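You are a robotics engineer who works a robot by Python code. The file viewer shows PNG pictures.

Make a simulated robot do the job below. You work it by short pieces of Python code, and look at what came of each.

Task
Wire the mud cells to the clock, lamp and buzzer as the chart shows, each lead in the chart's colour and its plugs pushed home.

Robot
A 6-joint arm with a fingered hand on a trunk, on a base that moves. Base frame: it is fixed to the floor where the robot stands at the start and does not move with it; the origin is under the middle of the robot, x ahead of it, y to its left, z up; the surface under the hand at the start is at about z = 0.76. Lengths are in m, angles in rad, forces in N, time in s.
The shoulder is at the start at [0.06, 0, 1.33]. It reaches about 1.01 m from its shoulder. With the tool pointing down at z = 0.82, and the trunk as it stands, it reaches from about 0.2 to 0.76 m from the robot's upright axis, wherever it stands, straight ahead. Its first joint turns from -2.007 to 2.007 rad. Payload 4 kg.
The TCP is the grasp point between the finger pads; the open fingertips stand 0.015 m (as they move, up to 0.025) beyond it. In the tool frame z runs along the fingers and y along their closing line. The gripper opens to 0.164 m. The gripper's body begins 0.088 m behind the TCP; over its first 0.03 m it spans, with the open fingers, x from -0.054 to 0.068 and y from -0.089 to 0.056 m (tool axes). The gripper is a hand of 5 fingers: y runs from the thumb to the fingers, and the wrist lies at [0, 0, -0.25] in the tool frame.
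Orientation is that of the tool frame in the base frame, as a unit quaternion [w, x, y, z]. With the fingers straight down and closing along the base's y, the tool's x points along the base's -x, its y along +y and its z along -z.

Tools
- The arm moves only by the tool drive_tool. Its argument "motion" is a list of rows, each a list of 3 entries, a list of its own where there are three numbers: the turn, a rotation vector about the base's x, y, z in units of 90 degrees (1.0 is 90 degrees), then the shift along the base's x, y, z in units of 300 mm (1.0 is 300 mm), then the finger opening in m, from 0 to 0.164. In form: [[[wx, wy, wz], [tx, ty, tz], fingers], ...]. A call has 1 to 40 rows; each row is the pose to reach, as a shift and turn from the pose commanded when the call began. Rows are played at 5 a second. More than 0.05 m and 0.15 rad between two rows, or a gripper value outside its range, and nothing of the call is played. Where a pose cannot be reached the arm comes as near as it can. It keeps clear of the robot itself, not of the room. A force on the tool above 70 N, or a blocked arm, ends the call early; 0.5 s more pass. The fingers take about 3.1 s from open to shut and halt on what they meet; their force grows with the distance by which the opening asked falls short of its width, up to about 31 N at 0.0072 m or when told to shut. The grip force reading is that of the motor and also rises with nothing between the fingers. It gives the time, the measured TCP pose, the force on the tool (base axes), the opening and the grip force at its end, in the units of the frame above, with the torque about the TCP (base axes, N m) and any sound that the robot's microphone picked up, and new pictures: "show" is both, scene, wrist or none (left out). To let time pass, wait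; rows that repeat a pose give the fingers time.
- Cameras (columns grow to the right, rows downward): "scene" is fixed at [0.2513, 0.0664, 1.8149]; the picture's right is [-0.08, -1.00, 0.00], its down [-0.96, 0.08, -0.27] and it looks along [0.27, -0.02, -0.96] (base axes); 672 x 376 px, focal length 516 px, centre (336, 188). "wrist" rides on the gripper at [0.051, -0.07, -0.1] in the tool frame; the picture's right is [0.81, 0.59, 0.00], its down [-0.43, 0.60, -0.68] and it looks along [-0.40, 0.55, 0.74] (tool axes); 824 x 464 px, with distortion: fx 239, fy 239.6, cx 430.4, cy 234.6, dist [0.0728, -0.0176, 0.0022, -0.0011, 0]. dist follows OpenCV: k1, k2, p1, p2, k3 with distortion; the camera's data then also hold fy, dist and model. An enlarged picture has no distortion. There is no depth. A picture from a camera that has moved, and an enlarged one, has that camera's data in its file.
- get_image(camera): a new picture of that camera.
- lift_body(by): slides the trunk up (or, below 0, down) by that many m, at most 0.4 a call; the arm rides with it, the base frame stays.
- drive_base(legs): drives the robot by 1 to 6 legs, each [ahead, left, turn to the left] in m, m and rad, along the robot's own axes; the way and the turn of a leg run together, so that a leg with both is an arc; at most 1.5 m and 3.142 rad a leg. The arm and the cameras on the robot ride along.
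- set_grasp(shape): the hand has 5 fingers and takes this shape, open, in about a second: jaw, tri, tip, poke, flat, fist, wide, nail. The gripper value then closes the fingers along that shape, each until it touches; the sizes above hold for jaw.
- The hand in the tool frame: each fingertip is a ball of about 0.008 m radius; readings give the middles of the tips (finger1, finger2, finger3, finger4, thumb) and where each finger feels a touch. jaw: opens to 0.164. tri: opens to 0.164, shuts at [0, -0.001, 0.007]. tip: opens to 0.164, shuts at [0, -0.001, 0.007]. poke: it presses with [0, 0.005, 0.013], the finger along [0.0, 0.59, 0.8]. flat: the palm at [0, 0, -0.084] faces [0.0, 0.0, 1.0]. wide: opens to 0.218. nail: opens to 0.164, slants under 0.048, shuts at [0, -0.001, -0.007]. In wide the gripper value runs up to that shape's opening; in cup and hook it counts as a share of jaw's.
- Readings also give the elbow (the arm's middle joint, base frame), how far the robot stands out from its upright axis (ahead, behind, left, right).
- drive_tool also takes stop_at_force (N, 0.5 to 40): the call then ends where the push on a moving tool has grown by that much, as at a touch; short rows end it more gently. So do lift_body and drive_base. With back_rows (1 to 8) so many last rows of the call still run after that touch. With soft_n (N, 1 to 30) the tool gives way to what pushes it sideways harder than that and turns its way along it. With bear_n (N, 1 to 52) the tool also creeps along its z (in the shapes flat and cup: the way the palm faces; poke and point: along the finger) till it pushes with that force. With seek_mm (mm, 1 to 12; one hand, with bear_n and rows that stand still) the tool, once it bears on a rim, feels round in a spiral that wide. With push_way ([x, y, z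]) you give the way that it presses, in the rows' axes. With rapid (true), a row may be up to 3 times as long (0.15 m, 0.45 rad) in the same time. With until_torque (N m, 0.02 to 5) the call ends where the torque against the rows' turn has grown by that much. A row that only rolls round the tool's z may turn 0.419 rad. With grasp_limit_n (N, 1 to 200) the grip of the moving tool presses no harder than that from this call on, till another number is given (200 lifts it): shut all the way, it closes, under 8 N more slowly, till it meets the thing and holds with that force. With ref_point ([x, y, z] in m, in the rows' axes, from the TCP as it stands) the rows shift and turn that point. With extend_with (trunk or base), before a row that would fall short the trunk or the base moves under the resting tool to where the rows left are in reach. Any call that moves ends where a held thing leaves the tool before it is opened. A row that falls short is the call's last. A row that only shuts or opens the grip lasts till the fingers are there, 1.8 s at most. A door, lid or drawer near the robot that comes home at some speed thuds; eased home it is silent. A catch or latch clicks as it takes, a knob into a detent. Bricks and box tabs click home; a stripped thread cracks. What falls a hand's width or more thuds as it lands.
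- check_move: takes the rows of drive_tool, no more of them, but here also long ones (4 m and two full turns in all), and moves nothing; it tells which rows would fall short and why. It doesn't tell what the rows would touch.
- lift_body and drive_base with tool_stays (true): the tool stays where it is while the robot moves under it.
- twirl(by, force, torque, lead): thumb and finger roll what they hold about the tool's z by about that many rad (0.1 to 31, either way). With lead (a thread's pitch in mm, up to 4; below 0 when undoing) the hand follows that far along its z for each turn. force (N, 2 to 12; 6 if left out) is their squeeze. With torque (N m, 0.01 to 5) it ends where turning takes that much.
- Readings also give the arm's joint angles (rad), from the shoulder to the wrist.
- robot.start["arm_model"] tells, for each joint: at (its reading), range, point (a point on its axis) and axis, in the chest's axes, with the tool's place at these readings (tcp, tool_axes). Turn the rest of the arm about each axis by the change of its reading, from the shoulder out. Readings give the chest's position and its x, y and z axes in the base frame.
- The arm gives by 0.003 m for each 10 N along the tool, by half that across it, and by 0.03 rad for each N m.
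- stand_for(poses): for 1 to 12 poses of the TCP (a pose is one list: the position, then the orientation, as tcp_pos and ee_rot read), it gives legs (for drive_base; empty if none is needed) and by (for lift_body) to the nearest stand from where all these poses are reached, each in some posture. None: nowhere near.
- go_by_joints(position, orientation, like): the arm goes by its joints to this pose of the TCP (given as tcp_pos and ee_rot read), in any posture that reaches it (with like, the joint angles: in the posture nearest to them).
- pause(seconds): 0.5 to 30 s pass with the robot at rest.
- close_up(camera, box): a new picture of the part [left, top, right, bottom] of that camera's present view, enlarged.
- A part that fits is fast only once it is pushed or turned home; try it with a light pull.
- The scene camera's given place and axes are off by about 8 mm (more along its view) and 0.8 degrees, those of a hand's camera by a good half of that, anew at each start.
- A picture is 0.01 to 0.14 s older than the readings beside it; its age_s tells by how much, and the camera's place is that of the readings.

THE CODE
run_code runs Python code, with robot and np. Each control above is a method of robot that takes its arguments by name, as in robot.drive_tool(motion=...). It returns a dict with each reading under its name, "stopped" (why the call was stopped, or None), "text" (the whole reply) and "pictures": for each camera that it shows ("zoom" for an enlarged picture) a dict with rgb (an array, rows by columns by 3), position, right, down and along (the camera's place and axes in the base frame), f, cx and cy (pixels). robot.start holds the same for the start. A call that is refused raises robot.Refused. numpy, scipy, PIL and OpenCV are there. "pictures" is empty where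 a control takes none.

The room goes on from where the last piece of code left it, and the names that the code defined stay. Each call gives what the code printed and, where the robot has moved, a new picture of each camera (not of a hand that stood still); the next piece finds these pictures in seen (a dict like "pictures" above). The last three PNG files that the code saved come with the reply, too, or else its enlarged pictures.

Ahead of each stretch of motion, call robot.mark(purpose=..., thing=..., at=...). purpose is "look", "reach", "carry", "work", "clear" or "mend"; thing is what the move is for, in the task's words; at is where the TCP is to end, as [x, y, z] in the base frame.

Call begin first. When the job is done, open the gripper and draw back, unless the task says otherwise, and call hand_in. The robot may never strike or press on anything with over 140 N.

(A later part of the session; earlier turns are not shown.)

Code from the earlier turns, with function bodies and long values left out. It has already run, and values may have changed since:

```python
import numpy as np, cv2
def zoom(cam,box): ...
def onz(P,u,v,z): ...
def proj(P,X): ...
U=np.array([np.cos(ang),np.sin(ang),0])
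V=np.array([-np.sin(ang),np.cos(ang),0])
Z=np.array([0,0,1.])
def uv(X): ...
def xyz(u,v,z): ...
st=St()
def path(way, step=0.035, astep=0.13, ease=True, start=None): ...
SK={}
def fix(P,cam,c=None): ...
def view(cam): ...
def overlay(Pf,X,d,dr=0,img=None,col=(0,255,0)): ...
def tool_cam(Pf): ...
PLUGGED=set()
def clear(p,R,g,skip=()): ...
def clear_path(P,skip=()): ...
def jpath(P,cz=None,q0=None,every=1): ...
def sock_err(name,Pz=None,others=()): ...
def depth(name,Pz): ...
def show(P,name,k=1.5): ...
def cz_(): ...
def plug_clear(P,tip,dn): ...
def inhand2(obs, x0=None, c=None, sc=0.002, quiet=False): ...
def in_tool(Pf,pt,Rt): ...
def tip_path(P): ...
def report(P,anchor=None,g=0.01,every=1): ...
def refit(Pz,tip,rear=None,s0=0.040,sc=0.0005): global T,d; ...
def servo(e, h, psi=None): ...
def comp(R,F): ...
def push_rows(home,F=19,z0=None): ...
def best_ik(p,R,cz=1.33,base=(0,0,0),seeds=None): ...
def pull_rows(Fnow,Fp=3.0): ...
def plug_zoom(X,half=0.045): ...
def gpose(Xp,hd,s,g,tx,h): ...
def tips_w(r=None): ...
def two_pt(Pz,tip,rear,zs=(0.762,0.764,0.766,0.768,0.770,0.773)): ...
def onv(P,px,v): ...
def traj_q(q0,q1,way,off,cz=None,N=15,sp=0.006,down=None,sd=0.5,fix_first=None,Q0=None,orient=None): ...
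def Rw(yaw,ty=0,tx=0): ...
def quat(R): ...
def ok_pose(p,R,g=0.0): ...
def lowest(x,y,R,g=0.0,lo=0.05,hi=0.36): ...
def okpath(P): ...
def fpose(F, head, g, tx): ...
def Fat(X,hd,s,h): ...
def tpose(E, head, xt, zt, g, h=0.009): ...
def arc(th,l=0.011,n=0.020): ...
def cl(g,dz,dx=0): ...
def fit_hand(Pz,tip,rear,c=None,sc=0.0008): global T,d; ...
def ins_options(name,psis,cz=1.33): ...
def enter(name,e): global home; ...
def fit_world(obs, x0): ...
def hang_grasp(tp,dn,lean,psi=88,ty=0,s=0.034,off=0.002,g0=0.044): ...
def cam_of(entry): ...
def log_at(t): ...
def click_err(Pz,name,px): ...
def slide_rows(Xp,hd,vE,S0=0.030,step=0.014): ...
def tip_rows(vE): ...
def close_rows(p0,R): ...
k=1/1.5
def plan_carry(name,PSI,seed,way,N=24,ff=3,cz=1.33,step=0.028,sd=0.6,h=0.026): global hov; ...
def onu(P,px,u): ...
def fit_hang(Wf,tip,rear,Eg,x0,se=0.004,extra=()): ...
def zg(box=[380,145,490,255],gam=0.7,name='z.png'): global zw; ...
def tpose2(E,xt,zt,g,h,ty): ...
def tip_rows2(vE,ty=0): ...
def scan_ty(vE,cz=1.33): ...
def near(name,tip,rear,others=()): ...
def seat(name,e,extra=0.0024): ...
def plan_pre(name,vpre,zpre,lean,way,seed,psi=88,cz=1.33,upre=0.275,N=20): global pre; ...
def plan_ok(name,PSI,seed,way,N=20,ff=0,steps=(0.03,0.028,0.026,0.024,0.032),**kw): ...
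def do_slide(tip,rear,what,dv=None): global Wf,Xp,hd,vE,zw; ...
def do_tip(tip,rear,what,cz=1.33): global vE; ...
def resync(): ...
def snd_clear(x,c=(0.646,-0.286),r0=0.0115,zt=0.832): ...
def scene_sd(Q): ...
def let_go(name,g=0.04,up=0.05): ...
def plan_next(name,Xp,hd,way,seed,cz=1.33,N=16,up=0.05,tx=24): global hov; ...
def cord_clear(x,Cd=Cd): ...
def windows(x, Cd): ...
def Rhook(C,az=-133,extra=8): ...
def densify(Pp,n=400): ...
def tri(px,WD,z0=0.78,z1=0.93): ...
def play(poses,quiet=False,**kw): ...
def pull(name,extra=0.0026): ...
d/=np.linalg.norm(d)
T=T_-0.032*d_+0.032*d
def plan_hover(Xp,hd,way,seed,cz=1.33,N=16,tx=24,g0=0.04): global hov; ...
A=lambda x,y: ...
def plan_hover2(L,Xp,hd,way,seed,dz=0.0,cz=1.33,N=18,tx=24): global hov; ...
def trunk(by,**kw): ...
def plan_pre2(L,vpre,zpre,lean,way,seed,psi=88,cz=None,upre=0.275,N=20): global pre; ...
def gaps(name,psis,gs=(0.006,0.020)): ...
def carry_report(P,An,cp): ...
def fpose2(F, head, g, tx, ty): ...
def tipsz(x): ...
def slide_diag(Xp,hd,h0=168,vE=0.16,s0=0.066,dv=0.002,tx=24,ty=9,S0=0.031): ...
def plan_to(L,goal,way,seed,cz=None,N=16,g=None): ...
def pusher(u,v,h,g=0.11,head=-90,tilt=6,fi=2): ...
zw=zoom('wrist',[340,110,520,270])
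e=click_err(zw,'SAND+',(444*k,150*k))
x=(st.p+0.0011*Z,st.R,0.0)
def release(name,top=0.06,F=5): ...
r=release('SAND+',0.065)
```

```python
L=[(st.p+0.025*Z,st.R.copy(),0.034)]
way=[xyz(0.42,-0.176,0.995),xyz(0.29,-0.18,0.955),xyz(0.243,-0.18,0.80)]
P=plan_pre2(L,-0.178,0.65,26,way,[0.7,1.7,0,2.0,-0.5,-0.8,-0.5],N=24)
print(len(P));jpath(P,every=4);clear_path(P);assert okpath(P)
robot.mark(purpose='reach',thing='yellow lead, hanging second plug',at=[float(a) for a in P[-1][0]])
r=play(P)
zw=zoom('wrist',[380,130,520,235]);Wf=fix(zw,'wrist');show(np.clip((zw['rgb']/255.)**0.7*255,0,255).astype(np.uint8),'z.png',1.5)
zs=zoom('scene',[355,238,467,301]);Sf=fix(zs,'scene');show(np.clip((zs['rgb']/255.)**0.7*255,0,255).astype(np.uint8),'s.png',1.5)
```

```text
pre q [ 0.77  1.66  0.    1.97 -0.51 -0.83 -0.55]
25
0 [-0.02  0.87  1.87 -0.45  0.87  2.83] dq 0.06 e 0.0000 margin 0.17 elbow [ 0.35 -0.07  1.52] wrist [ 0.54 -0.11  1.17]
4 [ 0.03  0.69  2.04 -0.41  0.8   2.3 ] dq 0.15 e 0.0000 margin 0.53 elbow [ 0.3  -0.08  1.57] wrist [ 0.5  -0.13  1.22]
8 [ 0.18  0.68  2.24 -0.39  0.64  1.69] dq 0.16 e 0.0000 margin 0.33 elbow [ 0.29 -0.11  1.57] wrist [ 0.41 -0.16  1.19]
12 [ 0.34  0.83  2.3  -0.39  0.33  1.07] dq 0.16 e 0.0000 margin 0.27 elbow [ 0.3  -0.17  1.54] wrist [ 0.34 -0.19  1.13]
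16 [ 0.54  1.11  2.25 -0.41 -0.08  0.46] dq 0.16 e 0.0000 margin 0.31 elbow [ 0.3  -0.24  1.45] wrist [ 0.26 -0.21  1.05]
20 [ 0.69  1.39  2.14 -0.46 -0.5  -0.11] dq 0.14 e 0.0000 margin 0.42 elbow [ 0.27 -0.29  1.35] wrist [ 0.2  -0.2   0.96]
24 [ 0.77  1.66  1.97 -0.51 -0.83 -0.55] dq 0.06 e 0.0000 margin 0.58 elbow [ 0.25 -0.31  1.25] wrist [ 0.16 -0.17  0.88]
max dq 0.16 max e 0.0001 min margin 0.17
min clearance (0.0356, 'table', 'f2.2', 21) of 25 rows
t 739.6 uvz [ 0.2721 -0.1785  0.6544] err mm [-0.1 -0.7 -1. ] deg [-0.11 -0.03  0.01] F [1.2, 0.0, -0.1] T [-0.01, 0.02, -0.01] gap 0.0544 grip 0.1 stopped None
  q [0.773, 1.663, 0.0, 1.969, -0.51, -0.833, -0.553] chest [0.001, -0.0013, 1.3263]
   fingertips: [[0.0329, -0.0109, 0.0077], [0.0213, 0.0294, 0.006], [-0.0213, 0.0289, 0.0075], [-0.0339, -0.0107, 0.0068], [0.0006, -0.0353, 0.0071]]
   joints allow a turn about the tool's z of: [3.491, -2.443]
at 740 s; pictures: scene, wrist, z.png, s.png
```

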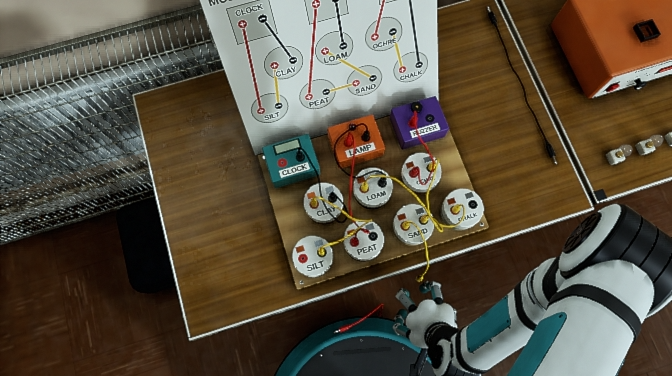

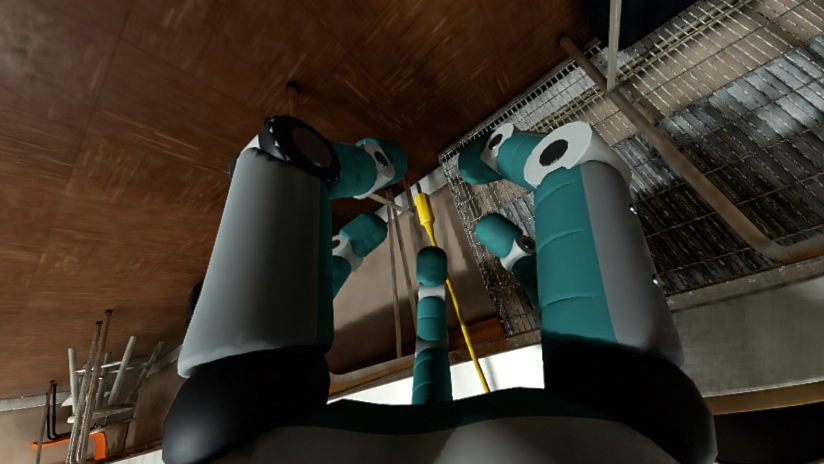

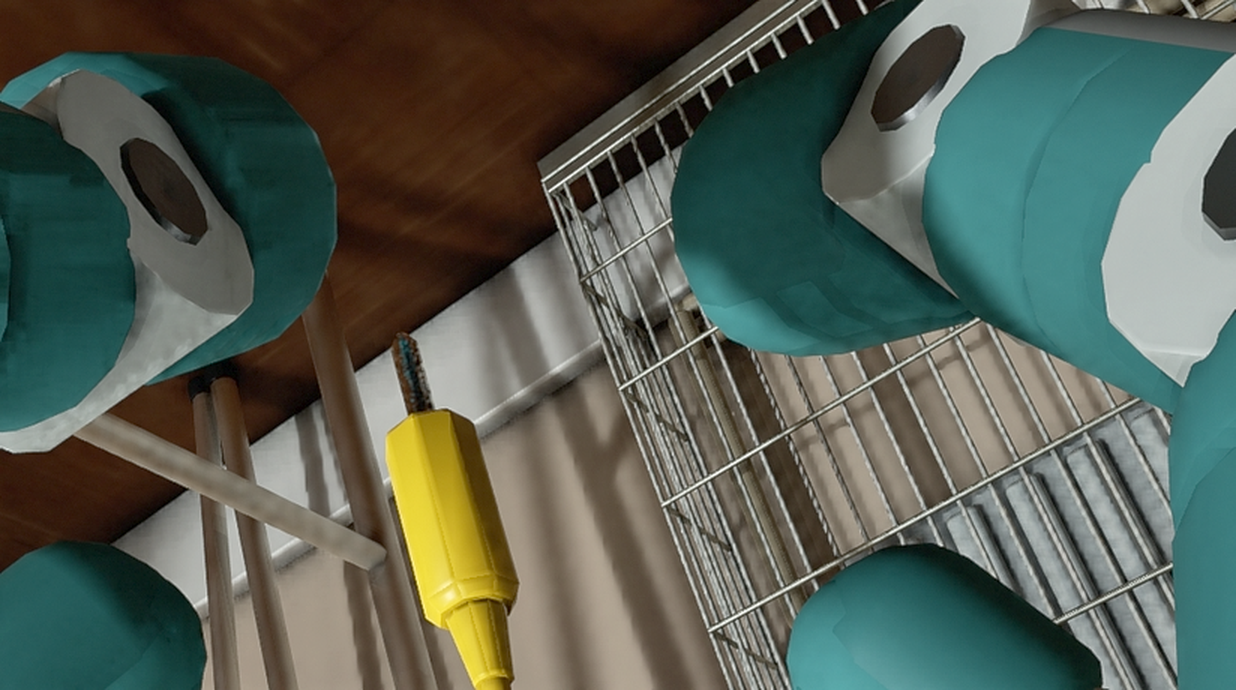

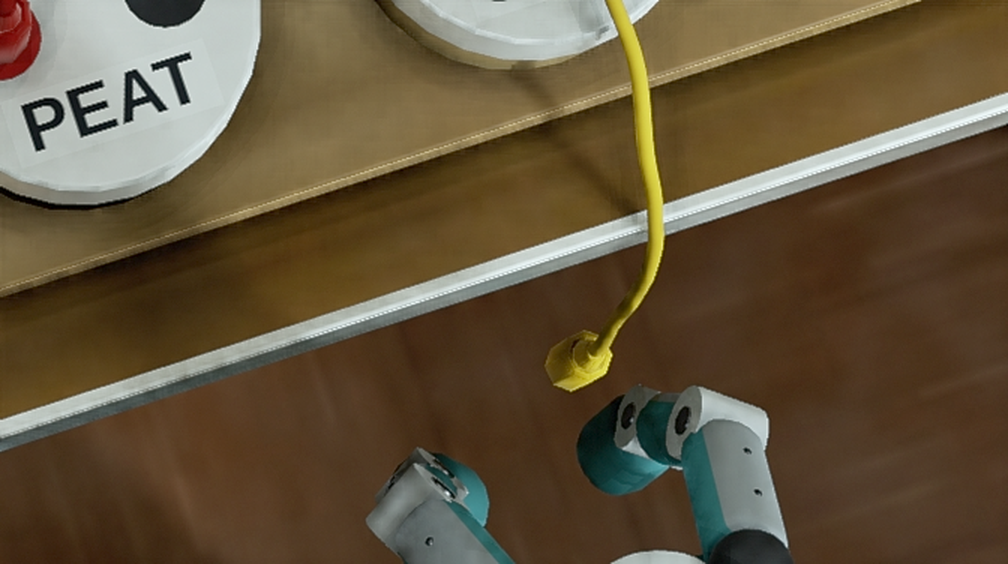

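```python
tp,dn=fit_world([(Wf,0,A(402,335),0.3),(Wf,0.055,A(493,680),0.3),(Sf,0.055,A(598,351),1.5),(Sf,0.018,A(568,367),2.0)],xyz(0.33,-0.2,0.6))
P=hang_grasp(tp,dn,25,psi=90,s=0.041,off=-0.001,g0=0.044)
print(plug_clear(P,tp,dn));print([clear(*x)[0] for x in P]);assert okpath(P)
assert min(plug_clear(P[:-1],tp,dn))>0.004 and min(clear(*x)[0] for x in P)>0.003
robot.mark(purpose='reach',thing='yellow lead, hanging second plug',at=[float(a) for a in P[-1][0]])
r=play(P[:-1]);Pc=P[-1]
zw=zoom('wrist',[370,130,510,260]);Wf=fix(zw,'wrist');show(overlay(Wf,tp,dn),'o.png',1.5)
```

```text
tip [ 0.3302 -0.2096  0.5733] dir [ 0.005  0.033 -0.999] sd [0.001  0.0004 0.0007 0.0152 0.0084] cost 0.1
[0.0215, 0.0131, 0.0079, 0.0078, 0.0087, 0.0129, 0.0108, -0.0092]
[0.0351, 0.0316, 0.0283, 0.0251, 0.0206, 0.0136, 0.0077, 0.0077]
t 741.5 uvz [ 0.329  -0.2117  0.6177] err mm [ 0.7 -0.6 -2. ] deg [-0.01  0.01 -0.14] F [0.0, 0.4, 0.1] T [0.0, 0.02, 0.02] gap 0.044 grip 0.1 stopped None
  q [0.654, 1.7, 0.0, 1.756, -0.545, -0.679, -0.389] chest [0.0013, -0.0012, 1.3263]
   fingertips: [[0.0281, -0.0086, 0.0071], [0.018, 0.0241, 0.0069], [-0.0169, 0.0232, 0.0065], [-0.0273, -0.0088, 0.0056], [-0.0002, -0.0306, 0.0072]]
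   joints allow a turn about the tool's z of: [3.316, -2.618]
at 742 s; pictures: scene, wrist, o.png
```

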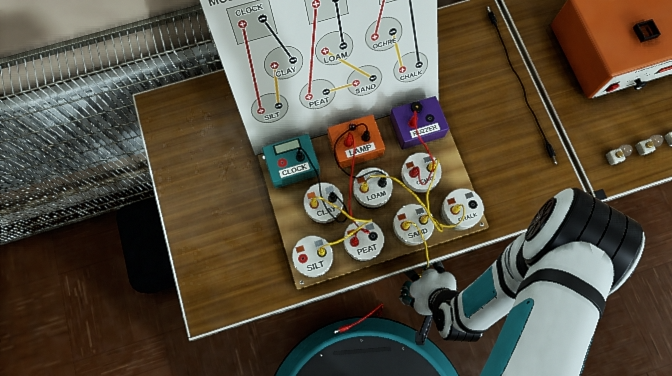

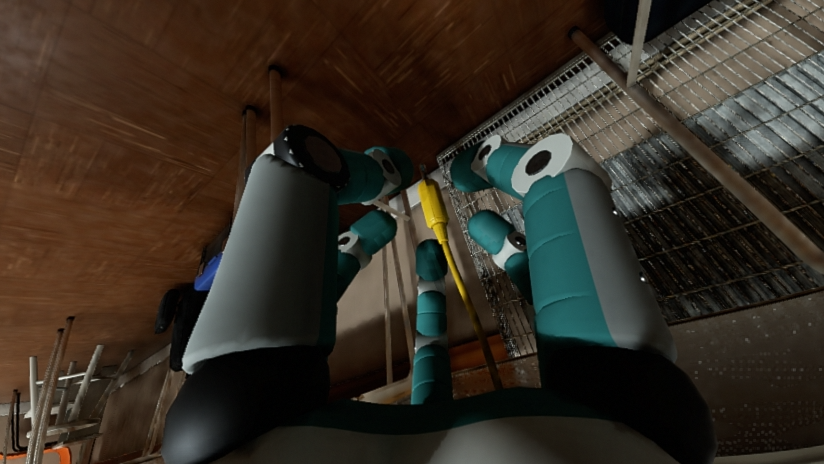

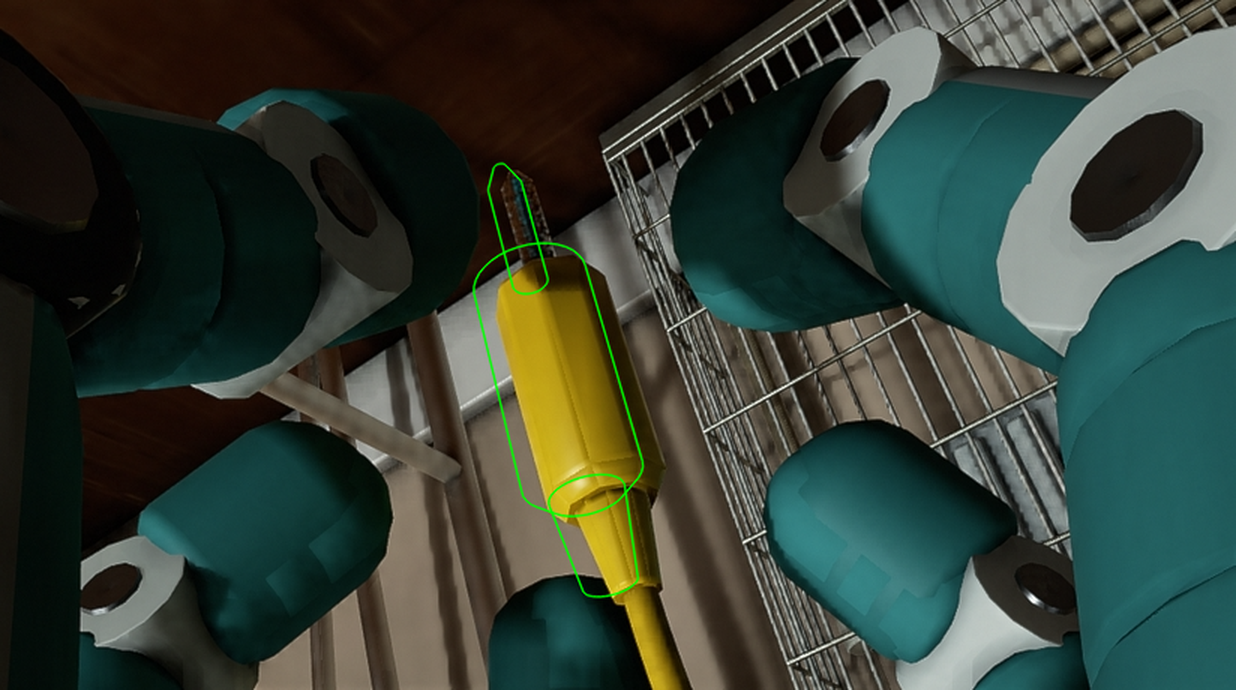

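```python
p=st.p+0.0015*V+0.0005*U;R=st.R.copy()
P=[(p,R,0.034),(p,R,0.0)];print(clear(*P[0]))
r=play(P,grasp_limit_n=15);zg(gam=0.7)
zs=zoom('scene',[320,160,470,270]);Sf=fix(zs,'scene');show(zs['rgb'],'s.png',1.5)
```

```text
(0.0072, 'table', 'body')
t 744.1 uvz [ 0.33   -0.2101  0.6187] err mm [ 1.2 -0.4 -1. ] deg [-0.05  0.01  0.01] F [-0.4, 0.3, 0.9] T [0.0, -0.02, -0.01] gap 0.0037 grip 15.3 stopped None
  q [0.648, 1.7, 0.0, 1.759, -0.539, -0.682, -0.387] chest [0.0013, -0.0012, 1.3263]
   fingertips: [[0.0114, -0.0031, 0.0069], [0.0085, 0.0113, 0.0071], [-0.0074, 0.0104, 0.0069], [-0.0098, -0.0032, 0.0069], [0.0, -0.0093, 0.007]]
   touch: [[0.0069, -0.001, 0.0076], [0.0056, 0.0082, 0.0074], [-0.0042, 0.0065, 0.0065], [-0.0049, -0.0008, 0.0084], [0.0002, -0.0054, 0.0072]]
   joints allow a turn about the tool's z of: [3.316, -2.618]
at 744 s; pictures: scene, wrist, z.png, s.png
```

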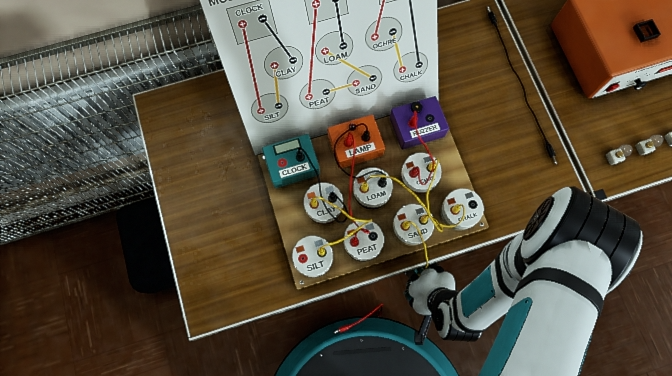

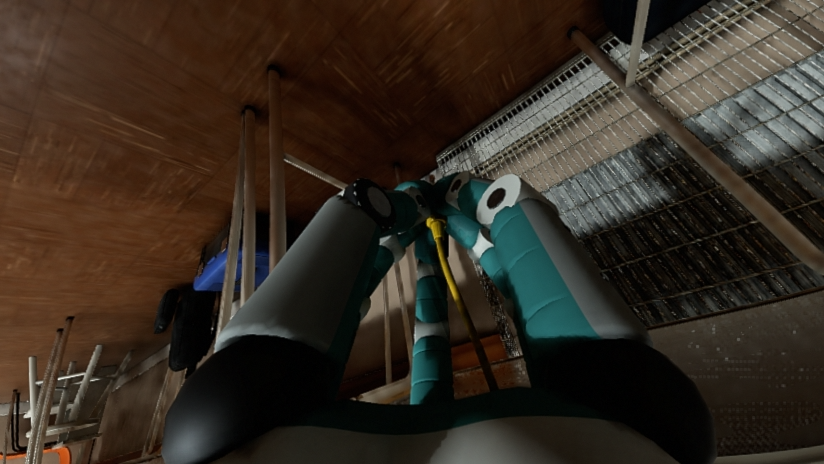

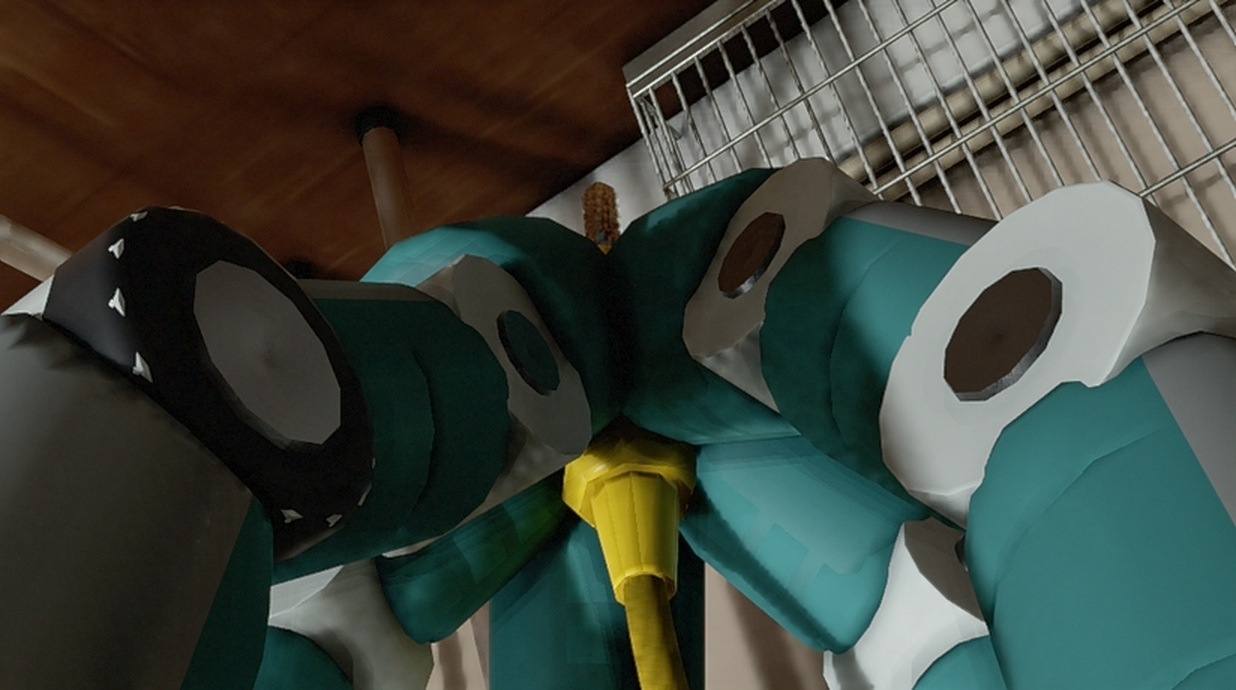

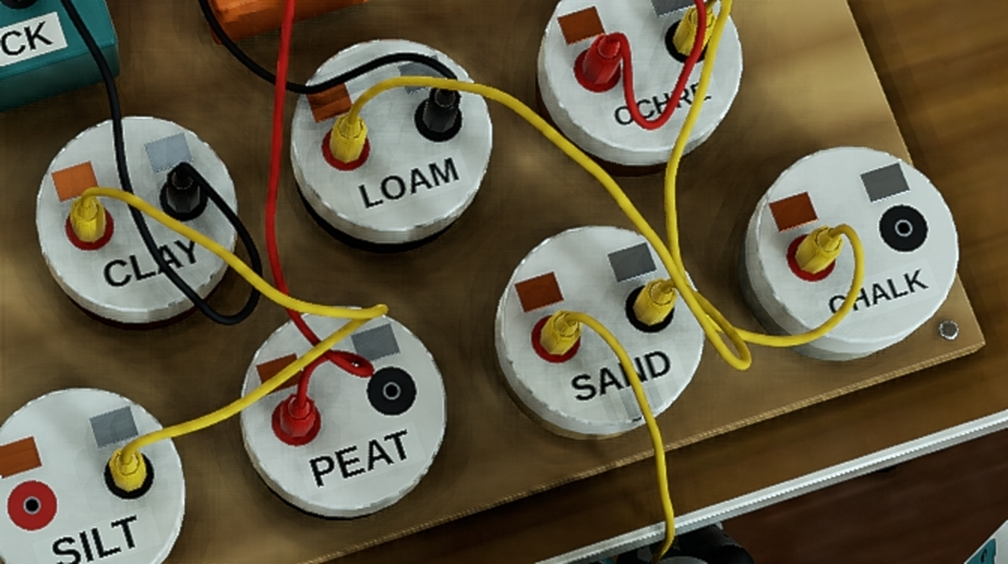

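```python
fit_hand(zw,(599*k,184*k),(644*k,582*k))
gaps('PEAT-',(-108,-100,-48,-42,-36,-30,-24,24,30,36,42))
ins_options('PEAT-',(-100,-36,36),cz=cz_())
for px in [(385,310),(340,340),(300,305),(372,368),(330,352)]: print([uv(onz(Sf,px[0]*k,px[1]*k,z_)).round(3).tolist() for z_ in (0.87,0.90,0.93)])
```

```text
T [ 0.0028 -0.0028  0.0451] d [ 0.024 -0.132  0.991] tilt 7.7 sd [0.0003 0.0004 0.0009 0.0076 0.0095] cost 1.5
 s of fingers [0.0376, 0.0394, 0.0398, 0.0381, 0.037] world dir [ 0.3   0.02 -0.95]
-108 [[(5.2, 'plugPEAT+', 'f3.1'), (9.7, 'PEAT', 'f5.0')], [(4.4, 'plugPEAT+', 'f3.1'), (8.8, 'PEAT', 'f5.0'), (10.5, 'plugSAND+', 'f1.1')]]
-100 [[(7.6, 'plugPEAT+', 'f4.0'), (9.7, 'PEAT', 'f5.0')], [(5.3, 'plugPEAT+', 'f4.0'), (8.8, 'PEAT', 'f5.0')]]
-48 [[(-3.4, 'plugPEAT+', 'f4.1'), (9.7, 'PEAT', 'f5.0')], [(-2.9, 'plugPEAT+', 'f4.1'), (8.8, 'PEAT', 'f5.0')]]
-42 [[(0.0, 'plugPEAT+', 'f4.1'), (9.7, 'PEAT', 'f5.0')], [(0.7, 'plugPEAT+', 'f4.0'), (8.8, 'PEAT', 'f5.0')]]
-36 [[(3.6, 'plugPEAT+', 'f4.1'), (9.7, 'PEAT', 'f5.0')], [(3.5, 'plugPEAT+', 'f4.0'), (8.8, 'PEAT', 'f5.0')]]
-30 [[(3.0, 'plugPEAT+', 'f5.0'), (9.7, 'PEAT', 'f5.0')], [(1.3, 'plugPEAT+', 'f5.0'), (8.8, 'PEAT', 'f5.0')]]
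-24 [[(0.3, 'plugPEAT+', 'f5.1'), (9.7, 'PEAT', 'f5.0')], [(-1.8, 'plugPEAT+', 'f5.0'), (8.8, 'PEAT', 'f5.0')]]
24 [[(2.7, 'plugPEAT+', 'f5.1'), (9.7, 'PEAT', 'f5.0')], [(1.2, 'plugPEAT+', 'f5.0'), (8.8, 'PEAT', 'f5.0')]]
30 [[(5.6, 'plugPEAT+', 'f5.0'), (9.7, 'PEAT', 'f5.0')], [(4.4, 'plugPEAT+', 'f5.0'), (8.8, 'PEAT', 'f5.0')]]
36 [[(2.4, 'plugPEAT+', 'f1.1'), (9.7, 'PEAT', 'f5.0')], [(2.8, 'plugPEAT+', 'f1.0'), (8.8, 'PEAT', 'f5.0')]]
42 [[(-1.0, 'plugPEAT+', 'f1.1'), (9.7, 'PEAT', 'f5.0')], [(-0.1, 'plugPEAT+', 'f1.1'), (8.8, 'PEAT', 'f5.0')]]
-100 (0.0076, 'plugPEAT+', 'f4.0') []
-36 (0.0036, 'plugPEAT+', 'f4.1') [[-0.04, 0.97, 0.0, 2.07, -0.53, 0.22, 2.54], [-0.04, 0.97, 0.0, 2.07, 2.61, -0.22, -0.6]]
36 (0.0024, 'plugPEAT+', 'f1.1') [[-0.03, 0.95, 0.0, 2.18, -2.15, 0.13, 2.9], [-0.03, 0.95, 0.0, 2.18, 0.99, -0.13, -0.24]]
[[0.443, -0.114, 0.87], [0.438, -0.11, 0.9], [0.432, -0.106, 0.93]]
[[0.438, -0.095, 0.87], [0.432, -0.092, 0.9], [0.427, -0.089, 0.93]]
[[0.454, -0.086, 0.87], [0.448, -0.083, 0.9], [0.442, -0.079, 0.93]]
[[0.424, -0.103, 0.87], [0.419, -0.099, 0.9], [0.414, -0.096, 0.93]]
[[0.434, -0.091, 0.87], [0.429, -0.087, 0.9], [0.424, -0.084, 0.93]]
at 744 s; pictures: none, as the robot has not moved
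```

```python
PSI=-34.5
way=[xyz(0.298,-0.205,0.605),xyz(0.275,-0.19,0.72),xyz(0.285,-0.165,0.83),xyz(0.33,-0.148,0.872),xyz(0.385,-0.138,0.866),xyz(0.412,-0.124,0.854)]
P=plan_ok('PEAT-',PSI,[-0.04,0.9,0,2.1,-0.5,0.26,2.5],way,N=26,ff=2,h=0.028,cz=cz_())
print(len(P));jpath(P,every=2);cp=clear_path(P)
carry_report(P,SK['SAND+']+0.037*Z,cp)
```

```text
end q [-0.04  0.84  0.    2.14 -0.43  0.27  2.41]
23
0 [ 0.67  1.68  1.79 -0.54 -0.68 -0.41] dq 0.03 e 0.0000 margin 0.74 elbow [ 0.27 -0.29  1.25] wrist [ 0.21 -0.21  0.85]
2 [ 0.73  1.55  1.95 -0.52 -0.59 -0.4 ] dq 0.09 e 0.0000 margin 0.61 elbow [ 0.26 -0.3   1.29] wrist [ 0.2  -0.22  0.9 ]
4 [ 0.68  1.37  2.11 -0.49 -0.47 -0.23] dq 0.10 e 0.0000 margin 0.45 elbow [ 0.27 -0.29  1.36] wrist [ 0.22 -0.22  0.97]
6 [ 0.61  1.2   2.23 -0.46 -0.35  0.03] dq 0.14 e 0.0000 margin 0.34 elbow [ 0.29 -0.27  1.42] wrist [ 0.24 -0.21  1.02]
8 [ 0.53  1.05  2.31 -0.43 -0.23  0.32] dq 0.14 e 0.0000 margin 0.26 elbow [ 0.29 -0.24  1.47] wrist [ 0.26 -0.21  1.07]
10 [ 0.45  0.92  2.37 -0.42 -0.13  0.61] dq 0.15 e 0.0000 margin 0.20 elbow [ 0.29 -0.21  1.51] wrist [ 0.28 -0.19  1.1 ]
12 [ 0.36  0.81  2.41 -0.4  -0.03  0.9 ] dq 0.14 e 0.0001 margin 0.16 elbow [ 0.29 -0.17  1.54] wrist [ 0.3  -0.18  1.13]
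14 [ 0.25  0.72  2.41 -0.41  0.06  1.25] dq 0.20 e 0.0000 margin 0.16 elbow [ 0.29 -0.14  1.57] wrist [ 0.33 -0.15  1.16]
16 [ 0.16  0.72  2.36 -0.41  0.12  1.57] dq 0.15 e 0.0000 margin 0.21 elbow [ 0.3  -0.11  1.57] wrist [ 0.36 -0.14  1.17]
18 [ 0.1   0.75  2.28 -0.42  0.17  1.87] dq 0.15 e 0.0000 margin 0.29 elbow [ 0.31 -0.1   1.56] wrist [ 0.39 -0.13  1.16]
20 [ 0.02  0.8   2.2  -0.43  0.23  2.17] dq 0.15 e 0.0000 margin 0.37 elbow [ 0.33 -0.08  1.55] wrist [ 0.42 -0.11  1.15]
22 [-0.04  0.84  2.14 -0.43  0.27  2.41] dq 0.08 e 0.0002 margin 0.43 elbow [ 0.34 -0.07  1.53] wrist [ 0.45 -0.09  1.14]
max dq 0.20 max e 0.0002 min margin 0.15
min clearance (0.0186, 'table', 'body', 0) of 23 rows
0 [ 0.332 -0.206  0.583] tilt 17 win -1 anchor 15 dist 0.249 (0.0186, 'table', 'body')
1 [ 0.306 -0.204  0.598] tilt 14 win -2 anchor 12 dist 0.247 (0.0338, 'table', 'f2.2')
2 [ 0.29  -0.202  0.622] tilt 12 win -5 anchor 11 dist 0.233 (0.0345, 'table', 'f2.2')
3 [ 0.283 -0.198  0.65 ] tilt 10 win -9 anchor 9 dist 0.215 (0.0355, 'table', 'f2.2')
4 [ 0.278 -0.194  0.678] tilt 9 win -14 anchor 8 dist 0.197 (0.036, 'table', 'f2.2')
5 [ 0.276 -0.191  0.705] tilt 9 win -20 anchor 7 dist 0.180 (0.0438, 'table', 'f2.1')
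6 [ 0.276 -0.188  0.729] tilt 9 win -25 anchor 7 dist 0.167 (0.0517, 'table', 'f2.1')
7 [ 0.277 -0.184  0.751] tilt 9 win -31 anchor 6 dist 0.155 (0.0582, 'SAND', 'f2.2')
8 [ 0.278 -0.18   0.772] tilt 10 win -38 anchor 4 dist 0.146 (0.0622, 'SAND', 'f2.2')
9 [ 0.28  -0.176  0.791] tilt 10 win -44 anchor 3 dist 0.140 (0.0695, 'SAND', 'f2.1')
10 [ 0.282 -0.171  0.809] tilt 11 win -50 anchor 1 dist 0.137 (0.0773, 'SAND', 'f2.1')
11 [ 0.284 -0.166  0.825] tilt 11 win -56 anchor -1 dist 0.135 (0.085, 'SAND', 'f2.1')
12 [ 0.289 -0.161  0.84 ] tilt 11 win -63 anchor -4 dist 0.134 (0.0918, 'SAND', 'f2.0')
13 [ 0.302 -0.157  0.855] tilt 10 win -69 anchor -7 dist 0.127 (0.0938, 'SAND', 'f2.0')
14 [ 0.316 -0.152  0.867] tilt 8 win -76 anchor -11 dist 0.121 (0.091, 'plugSAND+', 'f2.1')
15 [ 0.331 -0.147  0.871] tilt 7 win -82 anchor -16 dist 0.113 (0.0838, 'plugSAND+', 'f2.0')
16 [ 0.347 -0.145  0.872] tilt 6 win -89 anchor -21 dist 0.103 (0.0737, 'plugSAND+', 'f2.0')
17 [ 0.363 -0.142  0.87 ] tilt 5 win -95 anchor -29 dist 0.093 (0.0626, 'plugSAND+', 'f2.0')
18 [ 0.379 -0.14   0.867] tilt 4 win -102 anchor -40 dist 0.084 (0.0525, 'plugSAND+', 'f2.0')
19 [ 0.393 -0.135  0.863] tilt 3 win -108 anchor -55 dist 0.077 (0.0456, 'plugSAND+', 'f2.0')
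20 [ 0.405 -0.128  0.858] tilt 2 win -115 anchor -71 dist 0.075 (0.0412, 'plugPEAT+', 'f5.0')
21 [ 0.417 -0.119  0.853] tilt 1 win -121 anchor -85 dist 0.077 (0.029, 'plugPEAT+', 'f5.0')
22 [ 0.422 -0.113  0.85 ] tilt 0 win -124 anchor -90 dist 0.080 (0.0229, 'plugPEAT+', 'f5.0')
at 744 s; pictures: scene, wrist
```

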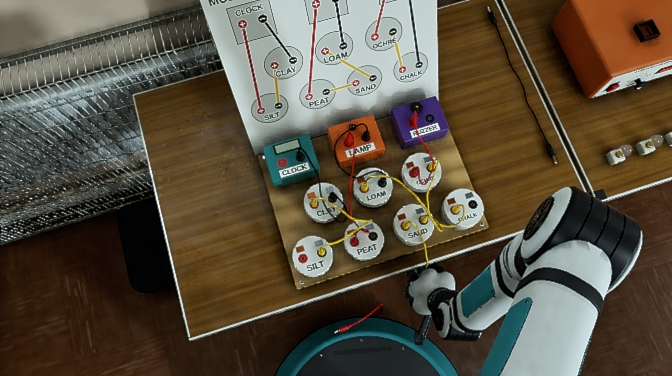

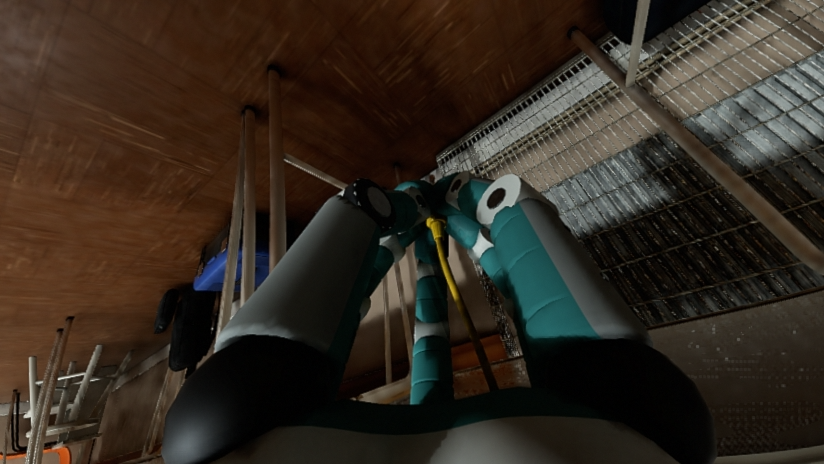

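```python
robot.mark(purpose='carry',thing='yellow lead, second plug to PEAT -',at=[float(a) for a in P[-1][0]])
r=play(P);zg([380,135,490,250],gam=0.9)
```

```text
t 749.9 uvz [ 0.4209 -0.1103  0.8942] err mm [-1.  -1.1 -0.9] deg [-0.13  0.14  0.05] F [0.6, 0.3, 0.4] T [-0.03, 0.01, 0.0] gap 0.0038 grip 14.6 stopped None
  q [-0.038, 0.829, 0.0, 2.145, -0.445, 0.269, 2.419] chest [0.0028, 0.0001, 1.3262]
   fingertips: [[0.0096, -0.003, 0.0073], [0.0085, 0.0113, 0.0071], [-0.0074, 0.0104, 0.0069], [-0.0086, -0.003, 0.0068], [-0.0007, -0.0076, 0.0052]]
   touch: [[0.0061, -0.0007, 0.0073], [0.0051, 0.0069, 0.0071], [-0.0042, 0.0063, 0.006], [-0.0048, -0.0012, 0.0065], [-0.0005, -0.0033, 0.0069]]
   joints allow a turn about the tool's z of: [0.524, -5.411]
at 750 s; pictures: scene, wrist, z.png
```

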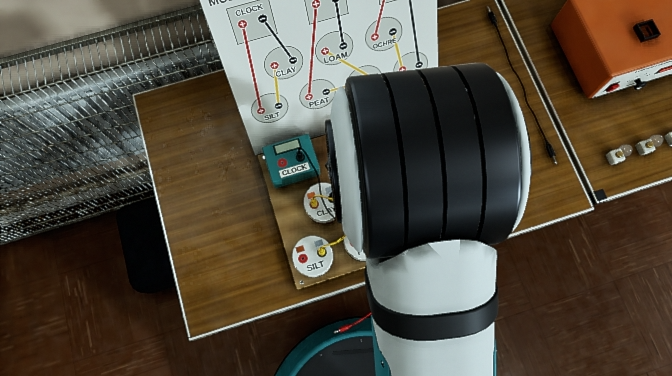

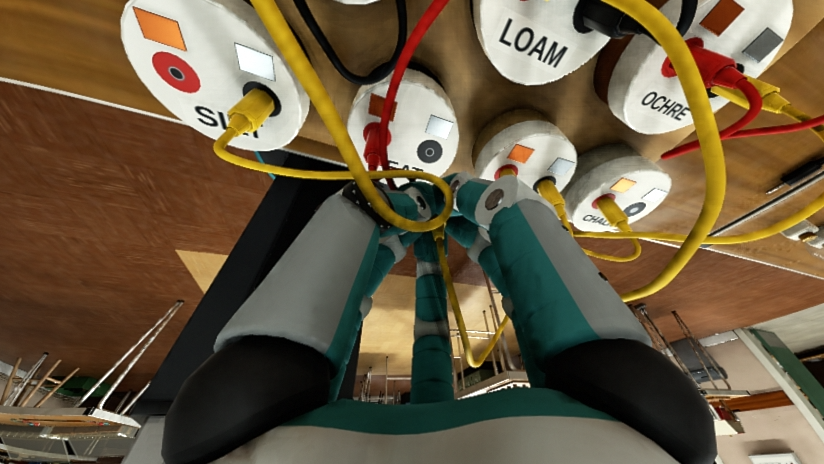

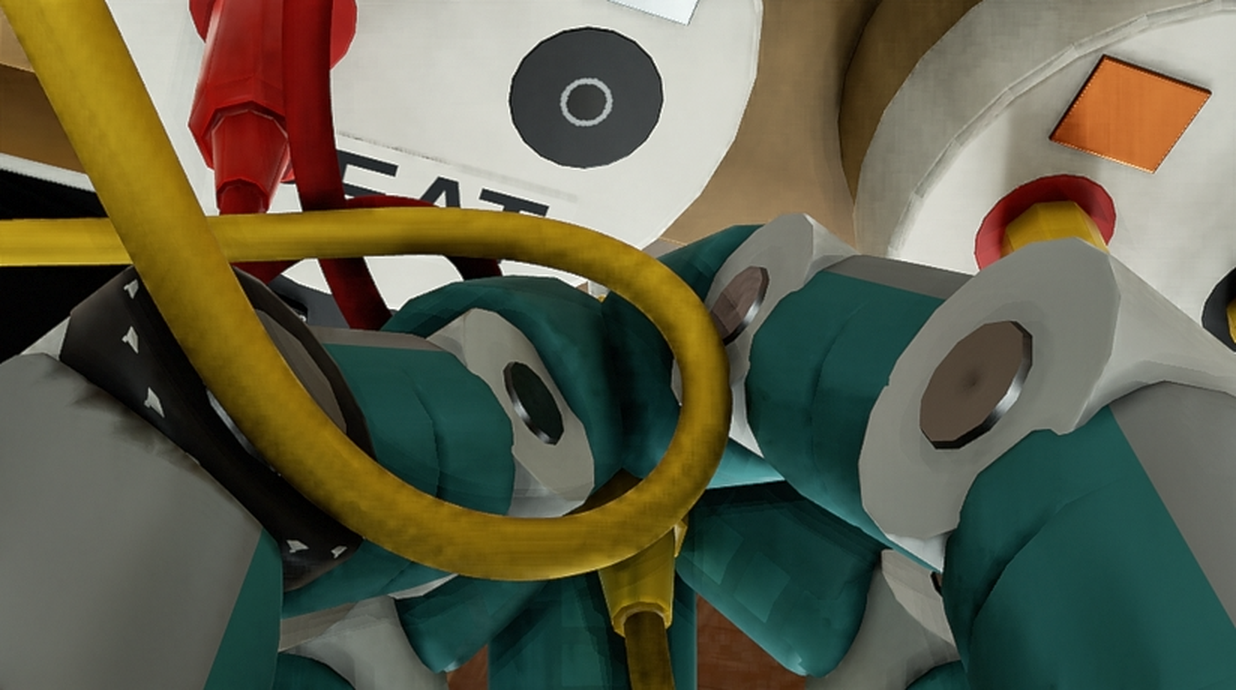

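```python
Pt=tool_cam(zw);print('pred tip',proj(Pt,T)/k,'rear',proj(Pt,T-0.055*d)/k)
e=sock_err('PEAT-',others=['SILT+'])
x=servo(e,0.006,PSI);print(clear(*x));P=path([x],step=0.012);assert okpath(P)
r=play(P);zg([380,135,490,250],gam=0.9)
```

```text
pred tip [599.5476 235.4336] rear [641.3578 616.838 ]
PEAT- d(uv) mm [0.  0.6] R 9.4 q 1.0 | SILT+ d(uv) mm [0.3 0.6] R 9.41 q 1.0 | 
tip - socket mm [-0.76 -0.32 26.35] seen dir [-0.0031 -0.0032 -1.    ]
(0.0121, 'plugPEAT+', 'f5.0')
t 750.7 uvz [ 0.4238 -0.1099  0.8727] err mm [ 1.  -0.3 -2.1] deg [-0.13  0.14  0.05] F [0.1, -0.5, 0.8] T [0.0, 0.0, -0.02] gap 0.0038 grip 15.4 stopped None
  q [-0.04, 0.892, 0.0, 2.108, -0.489, 0.244, 2.466] chest [0.0032, 0.0002, 1.3262]
   fingertips: [[0.0096, -0.003, 0.0073], [0.0085, 0.0113, 0.0071], [-0.0074, 0.0104, 0.0069], [-0.0086, -0.003, 0.0068], [-0.0007, -0.0076, 0.0052]]
   touch: [[0.0061, -0.0016, 0.0072], [0.0049, 0.0074, 0.0071], [-0.0041, 0.0053, 0.0053], [-0.0056, -0.0002, 0.0073], [0.0, -0.0041, 0.0068]]
   joints allow a turn about the tool's z of: [0.524, -5.411]
at 751 s; pictures: scene, wrist, z.png
```

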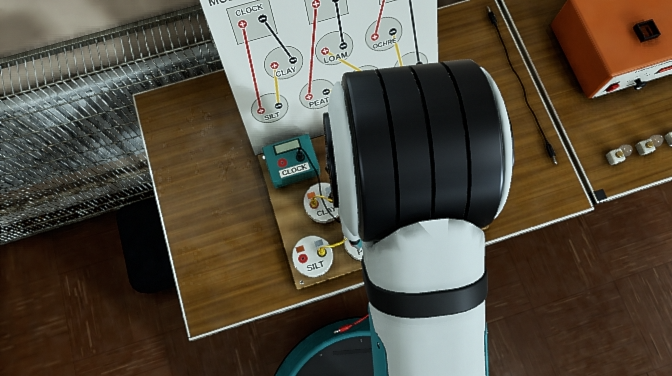

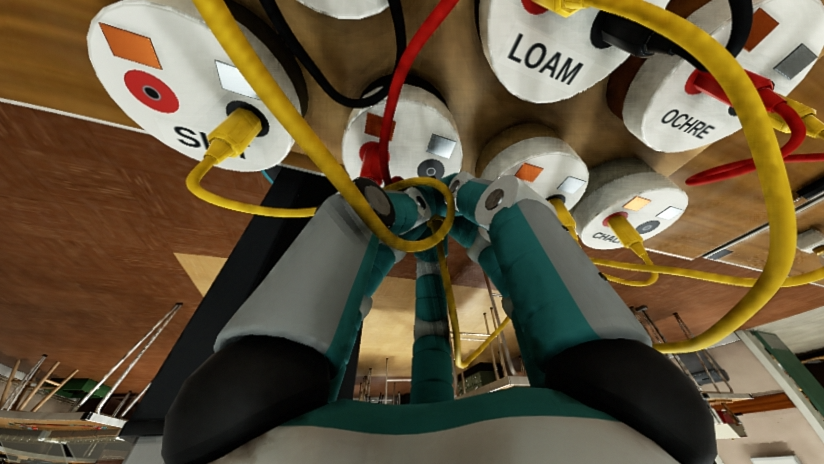

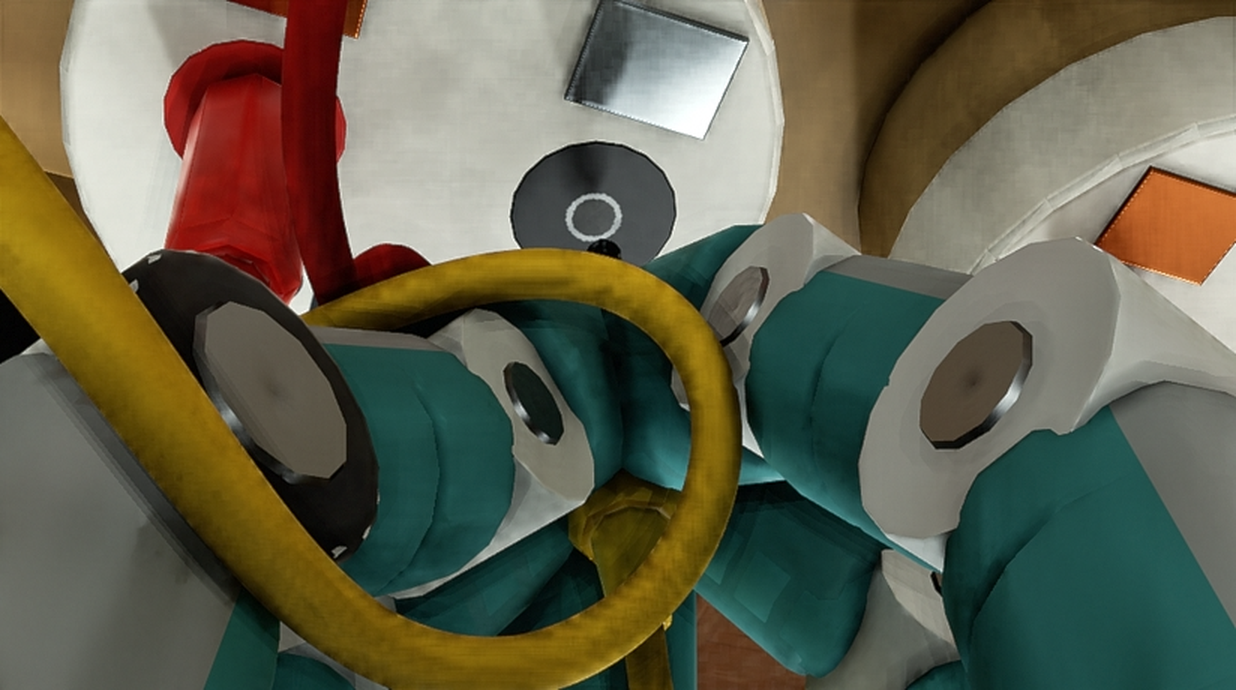

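```python
refit(zw,(603*k,241*k),s0=0.038)
e=click_err(zw,'PEAT-',(594*k,216.5*k))
x=servo(e,-0.018);print(clear(x[0],x[1],0.004,skip=('PEAT',)))
if np.hypot(*e[:2])<0.003:
    ok=seat('PEAT-',e,0.0026);print(ok)
zg([340,90,560,300],gam=0.9)
```

```text
T [ 0.0027 -0.002   0.0451] d [ 0.021 -0.112  0.993] tilt 6.6 moved mm [-0.1  0.8  0.1] cost 0.1
tip - socket mm [ 0.44 -0.54  4.76] socket vs map [0.2 1.3 0. ]
(0.0038, 'plugPEAT+', 'f4.1')
t 752.8 uvz [ 0.4225 -0.1096  0.861 ] err mm [ 0.1 -0.8 -0. ] deg [-0.13  0.14  0.05] F [0.6, 0.4, -0.4] T [0.04, -0.03, -0.04] gap 0.0038 grip 15.4 stopped stopped in row 7: the force on the tool changed by as much as was asked; the commanded pose now lies on the row's line, as far along as the tool got
  q [-0.04, 0.927, 0.0, 2.094, -0.527, 0.227, 2.505] chest [0.0031, 0.0002, 1.3261]
   fingertips: [[0.0096, -0.003, 0.0073], [0.0085, 0.0113, 0.0071], [-0.0074, 0.0104, 0.0069], [-0.0086, -0.003, 0.0068], [-0.0007, -0.0076, 0.0052]]
   touch: [[0.0059, -0.0012, 0.0068], [0.0052, 0.0069, 0.007], [-0.0045, 0.0064, 0.0061], [-0.0048, -0.0011, 0.0072], [-0.0003, -0.0039, 0.0076]]
   joints allow a turn about the tool's z of: [0.524, -5.411]
   stopped in row 7: the force on the tool changed by as much as was asked; the commanded pose now lies on the row's line, as far along as the tool got
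left to home mm 9.0
t 754.5 uvz [ 0.4232 -0.1094  0.8508] err mm [ 1.  -0.2  4.4] deg [-0.15  0.02  0.06] F [0.9, -0.7, 8.3] T [0.03, 0.03, -0.06] gap 0.004 grip 21.9 stopped None
  q [-0.042, 0.958, 0.0, 2.075, -0.559, 0.215, 2.539] chest [0.0025, 0.0001, 1.3262]
   fingertips: [[0.0094, -0.004, 0.0063], [0.0084, 0.0104, 0.0069], [-0.0088, 0.0087, 0.0059], [-0.0091, -0.002, 0.0065], [-0.0007, -0.0076, 0.0052]]
   touch: [[0.006, -0.0016, 0.0074], [0.0054, 0.0067, 0.0059], [-0.0047, 0.0056, 0.0064], [-0.0044, -0.0009, 0.0064], [-0.0003, -0.0037, 0.0058]]
   joints allow a turn about the tool's z of: [0.524, -5.585]
   heard: snap
snap True
tip - socket (model) mm [ -1.3   0.1 -17. ]
pull force [0.6, -0.3, -6.2]
tip - socket (model) mm [ -0.4   0.6 -15.5]
True
at 755 s; pictures: scene, wrist, z.png
```

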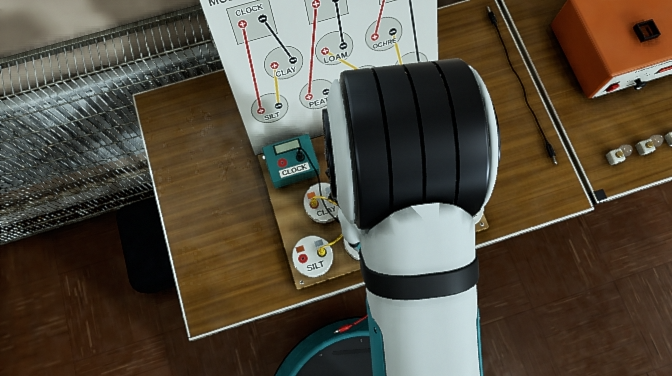

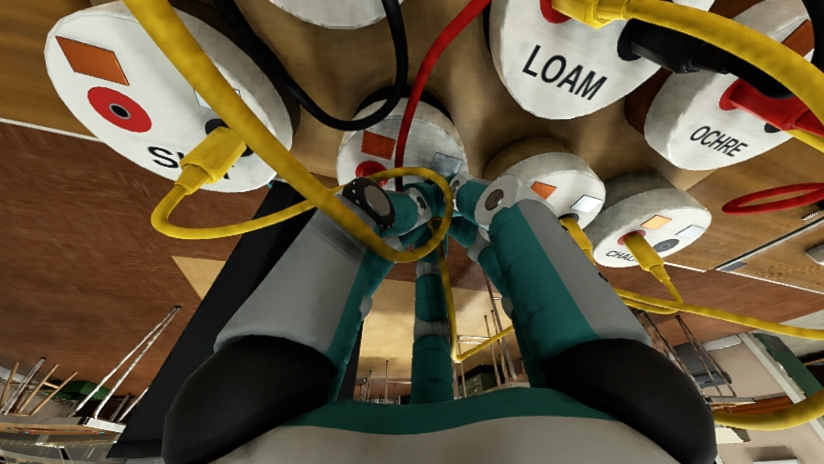

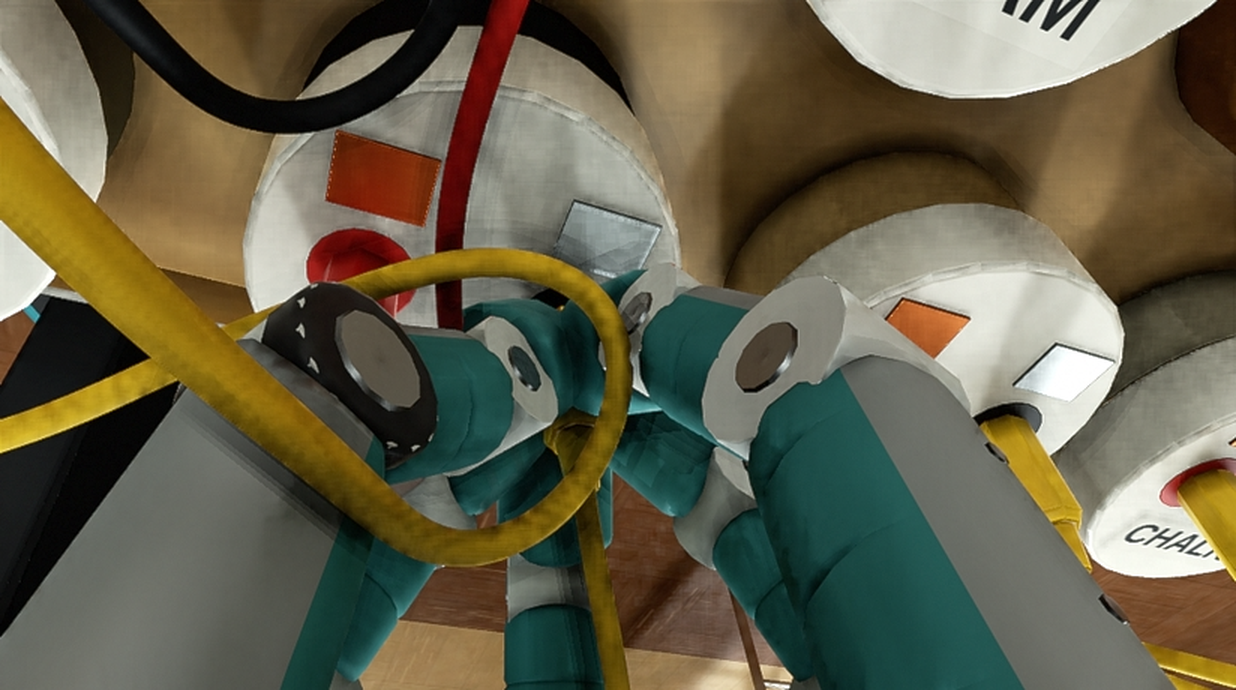

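```python
r=release('PEAT-',0.085)
```

```text
[(-0.0005, 'plugPEAT-', 'f2.0'), (0.0042, 'plugPEAT-', 'f2.0'), (0.0084, 'plugPEAT+', 'f5.0'), (0.0293, 'plugPEAT+', 'f5.0'), (0.0587, 'plugPEAT+', 'f5.0')]
t 761.7 uvz [ 0.4216 -0.1091  0.9437] err mm [-1.2 -0.8  0.7] deg [-0.13  0.14  0.05] F [-1.3, 0.6, -0.3] T [0.05, 0.03, 0.02] gap 0.0329 grip 0.1 stopped None
  q [-0.042, 0.686, 0.0, 2.201, -0.339, 0.351, 2.309] chest [0.0018, 0.0011, 1.3255]
   fingertips: [[0.0232, -0.0083, 0.0072], [0.0146, 0.0205, 0.0066], [-0.0153, 0.0206, 0.0071], [-0.0237, -0.0081, 0.0069], [-0.0001, -0.0248, 0.0074]]
   joints allow a turn about the tool's z of: [0.698, -5.236]
at 762 s; pictures: scene, wrist
```

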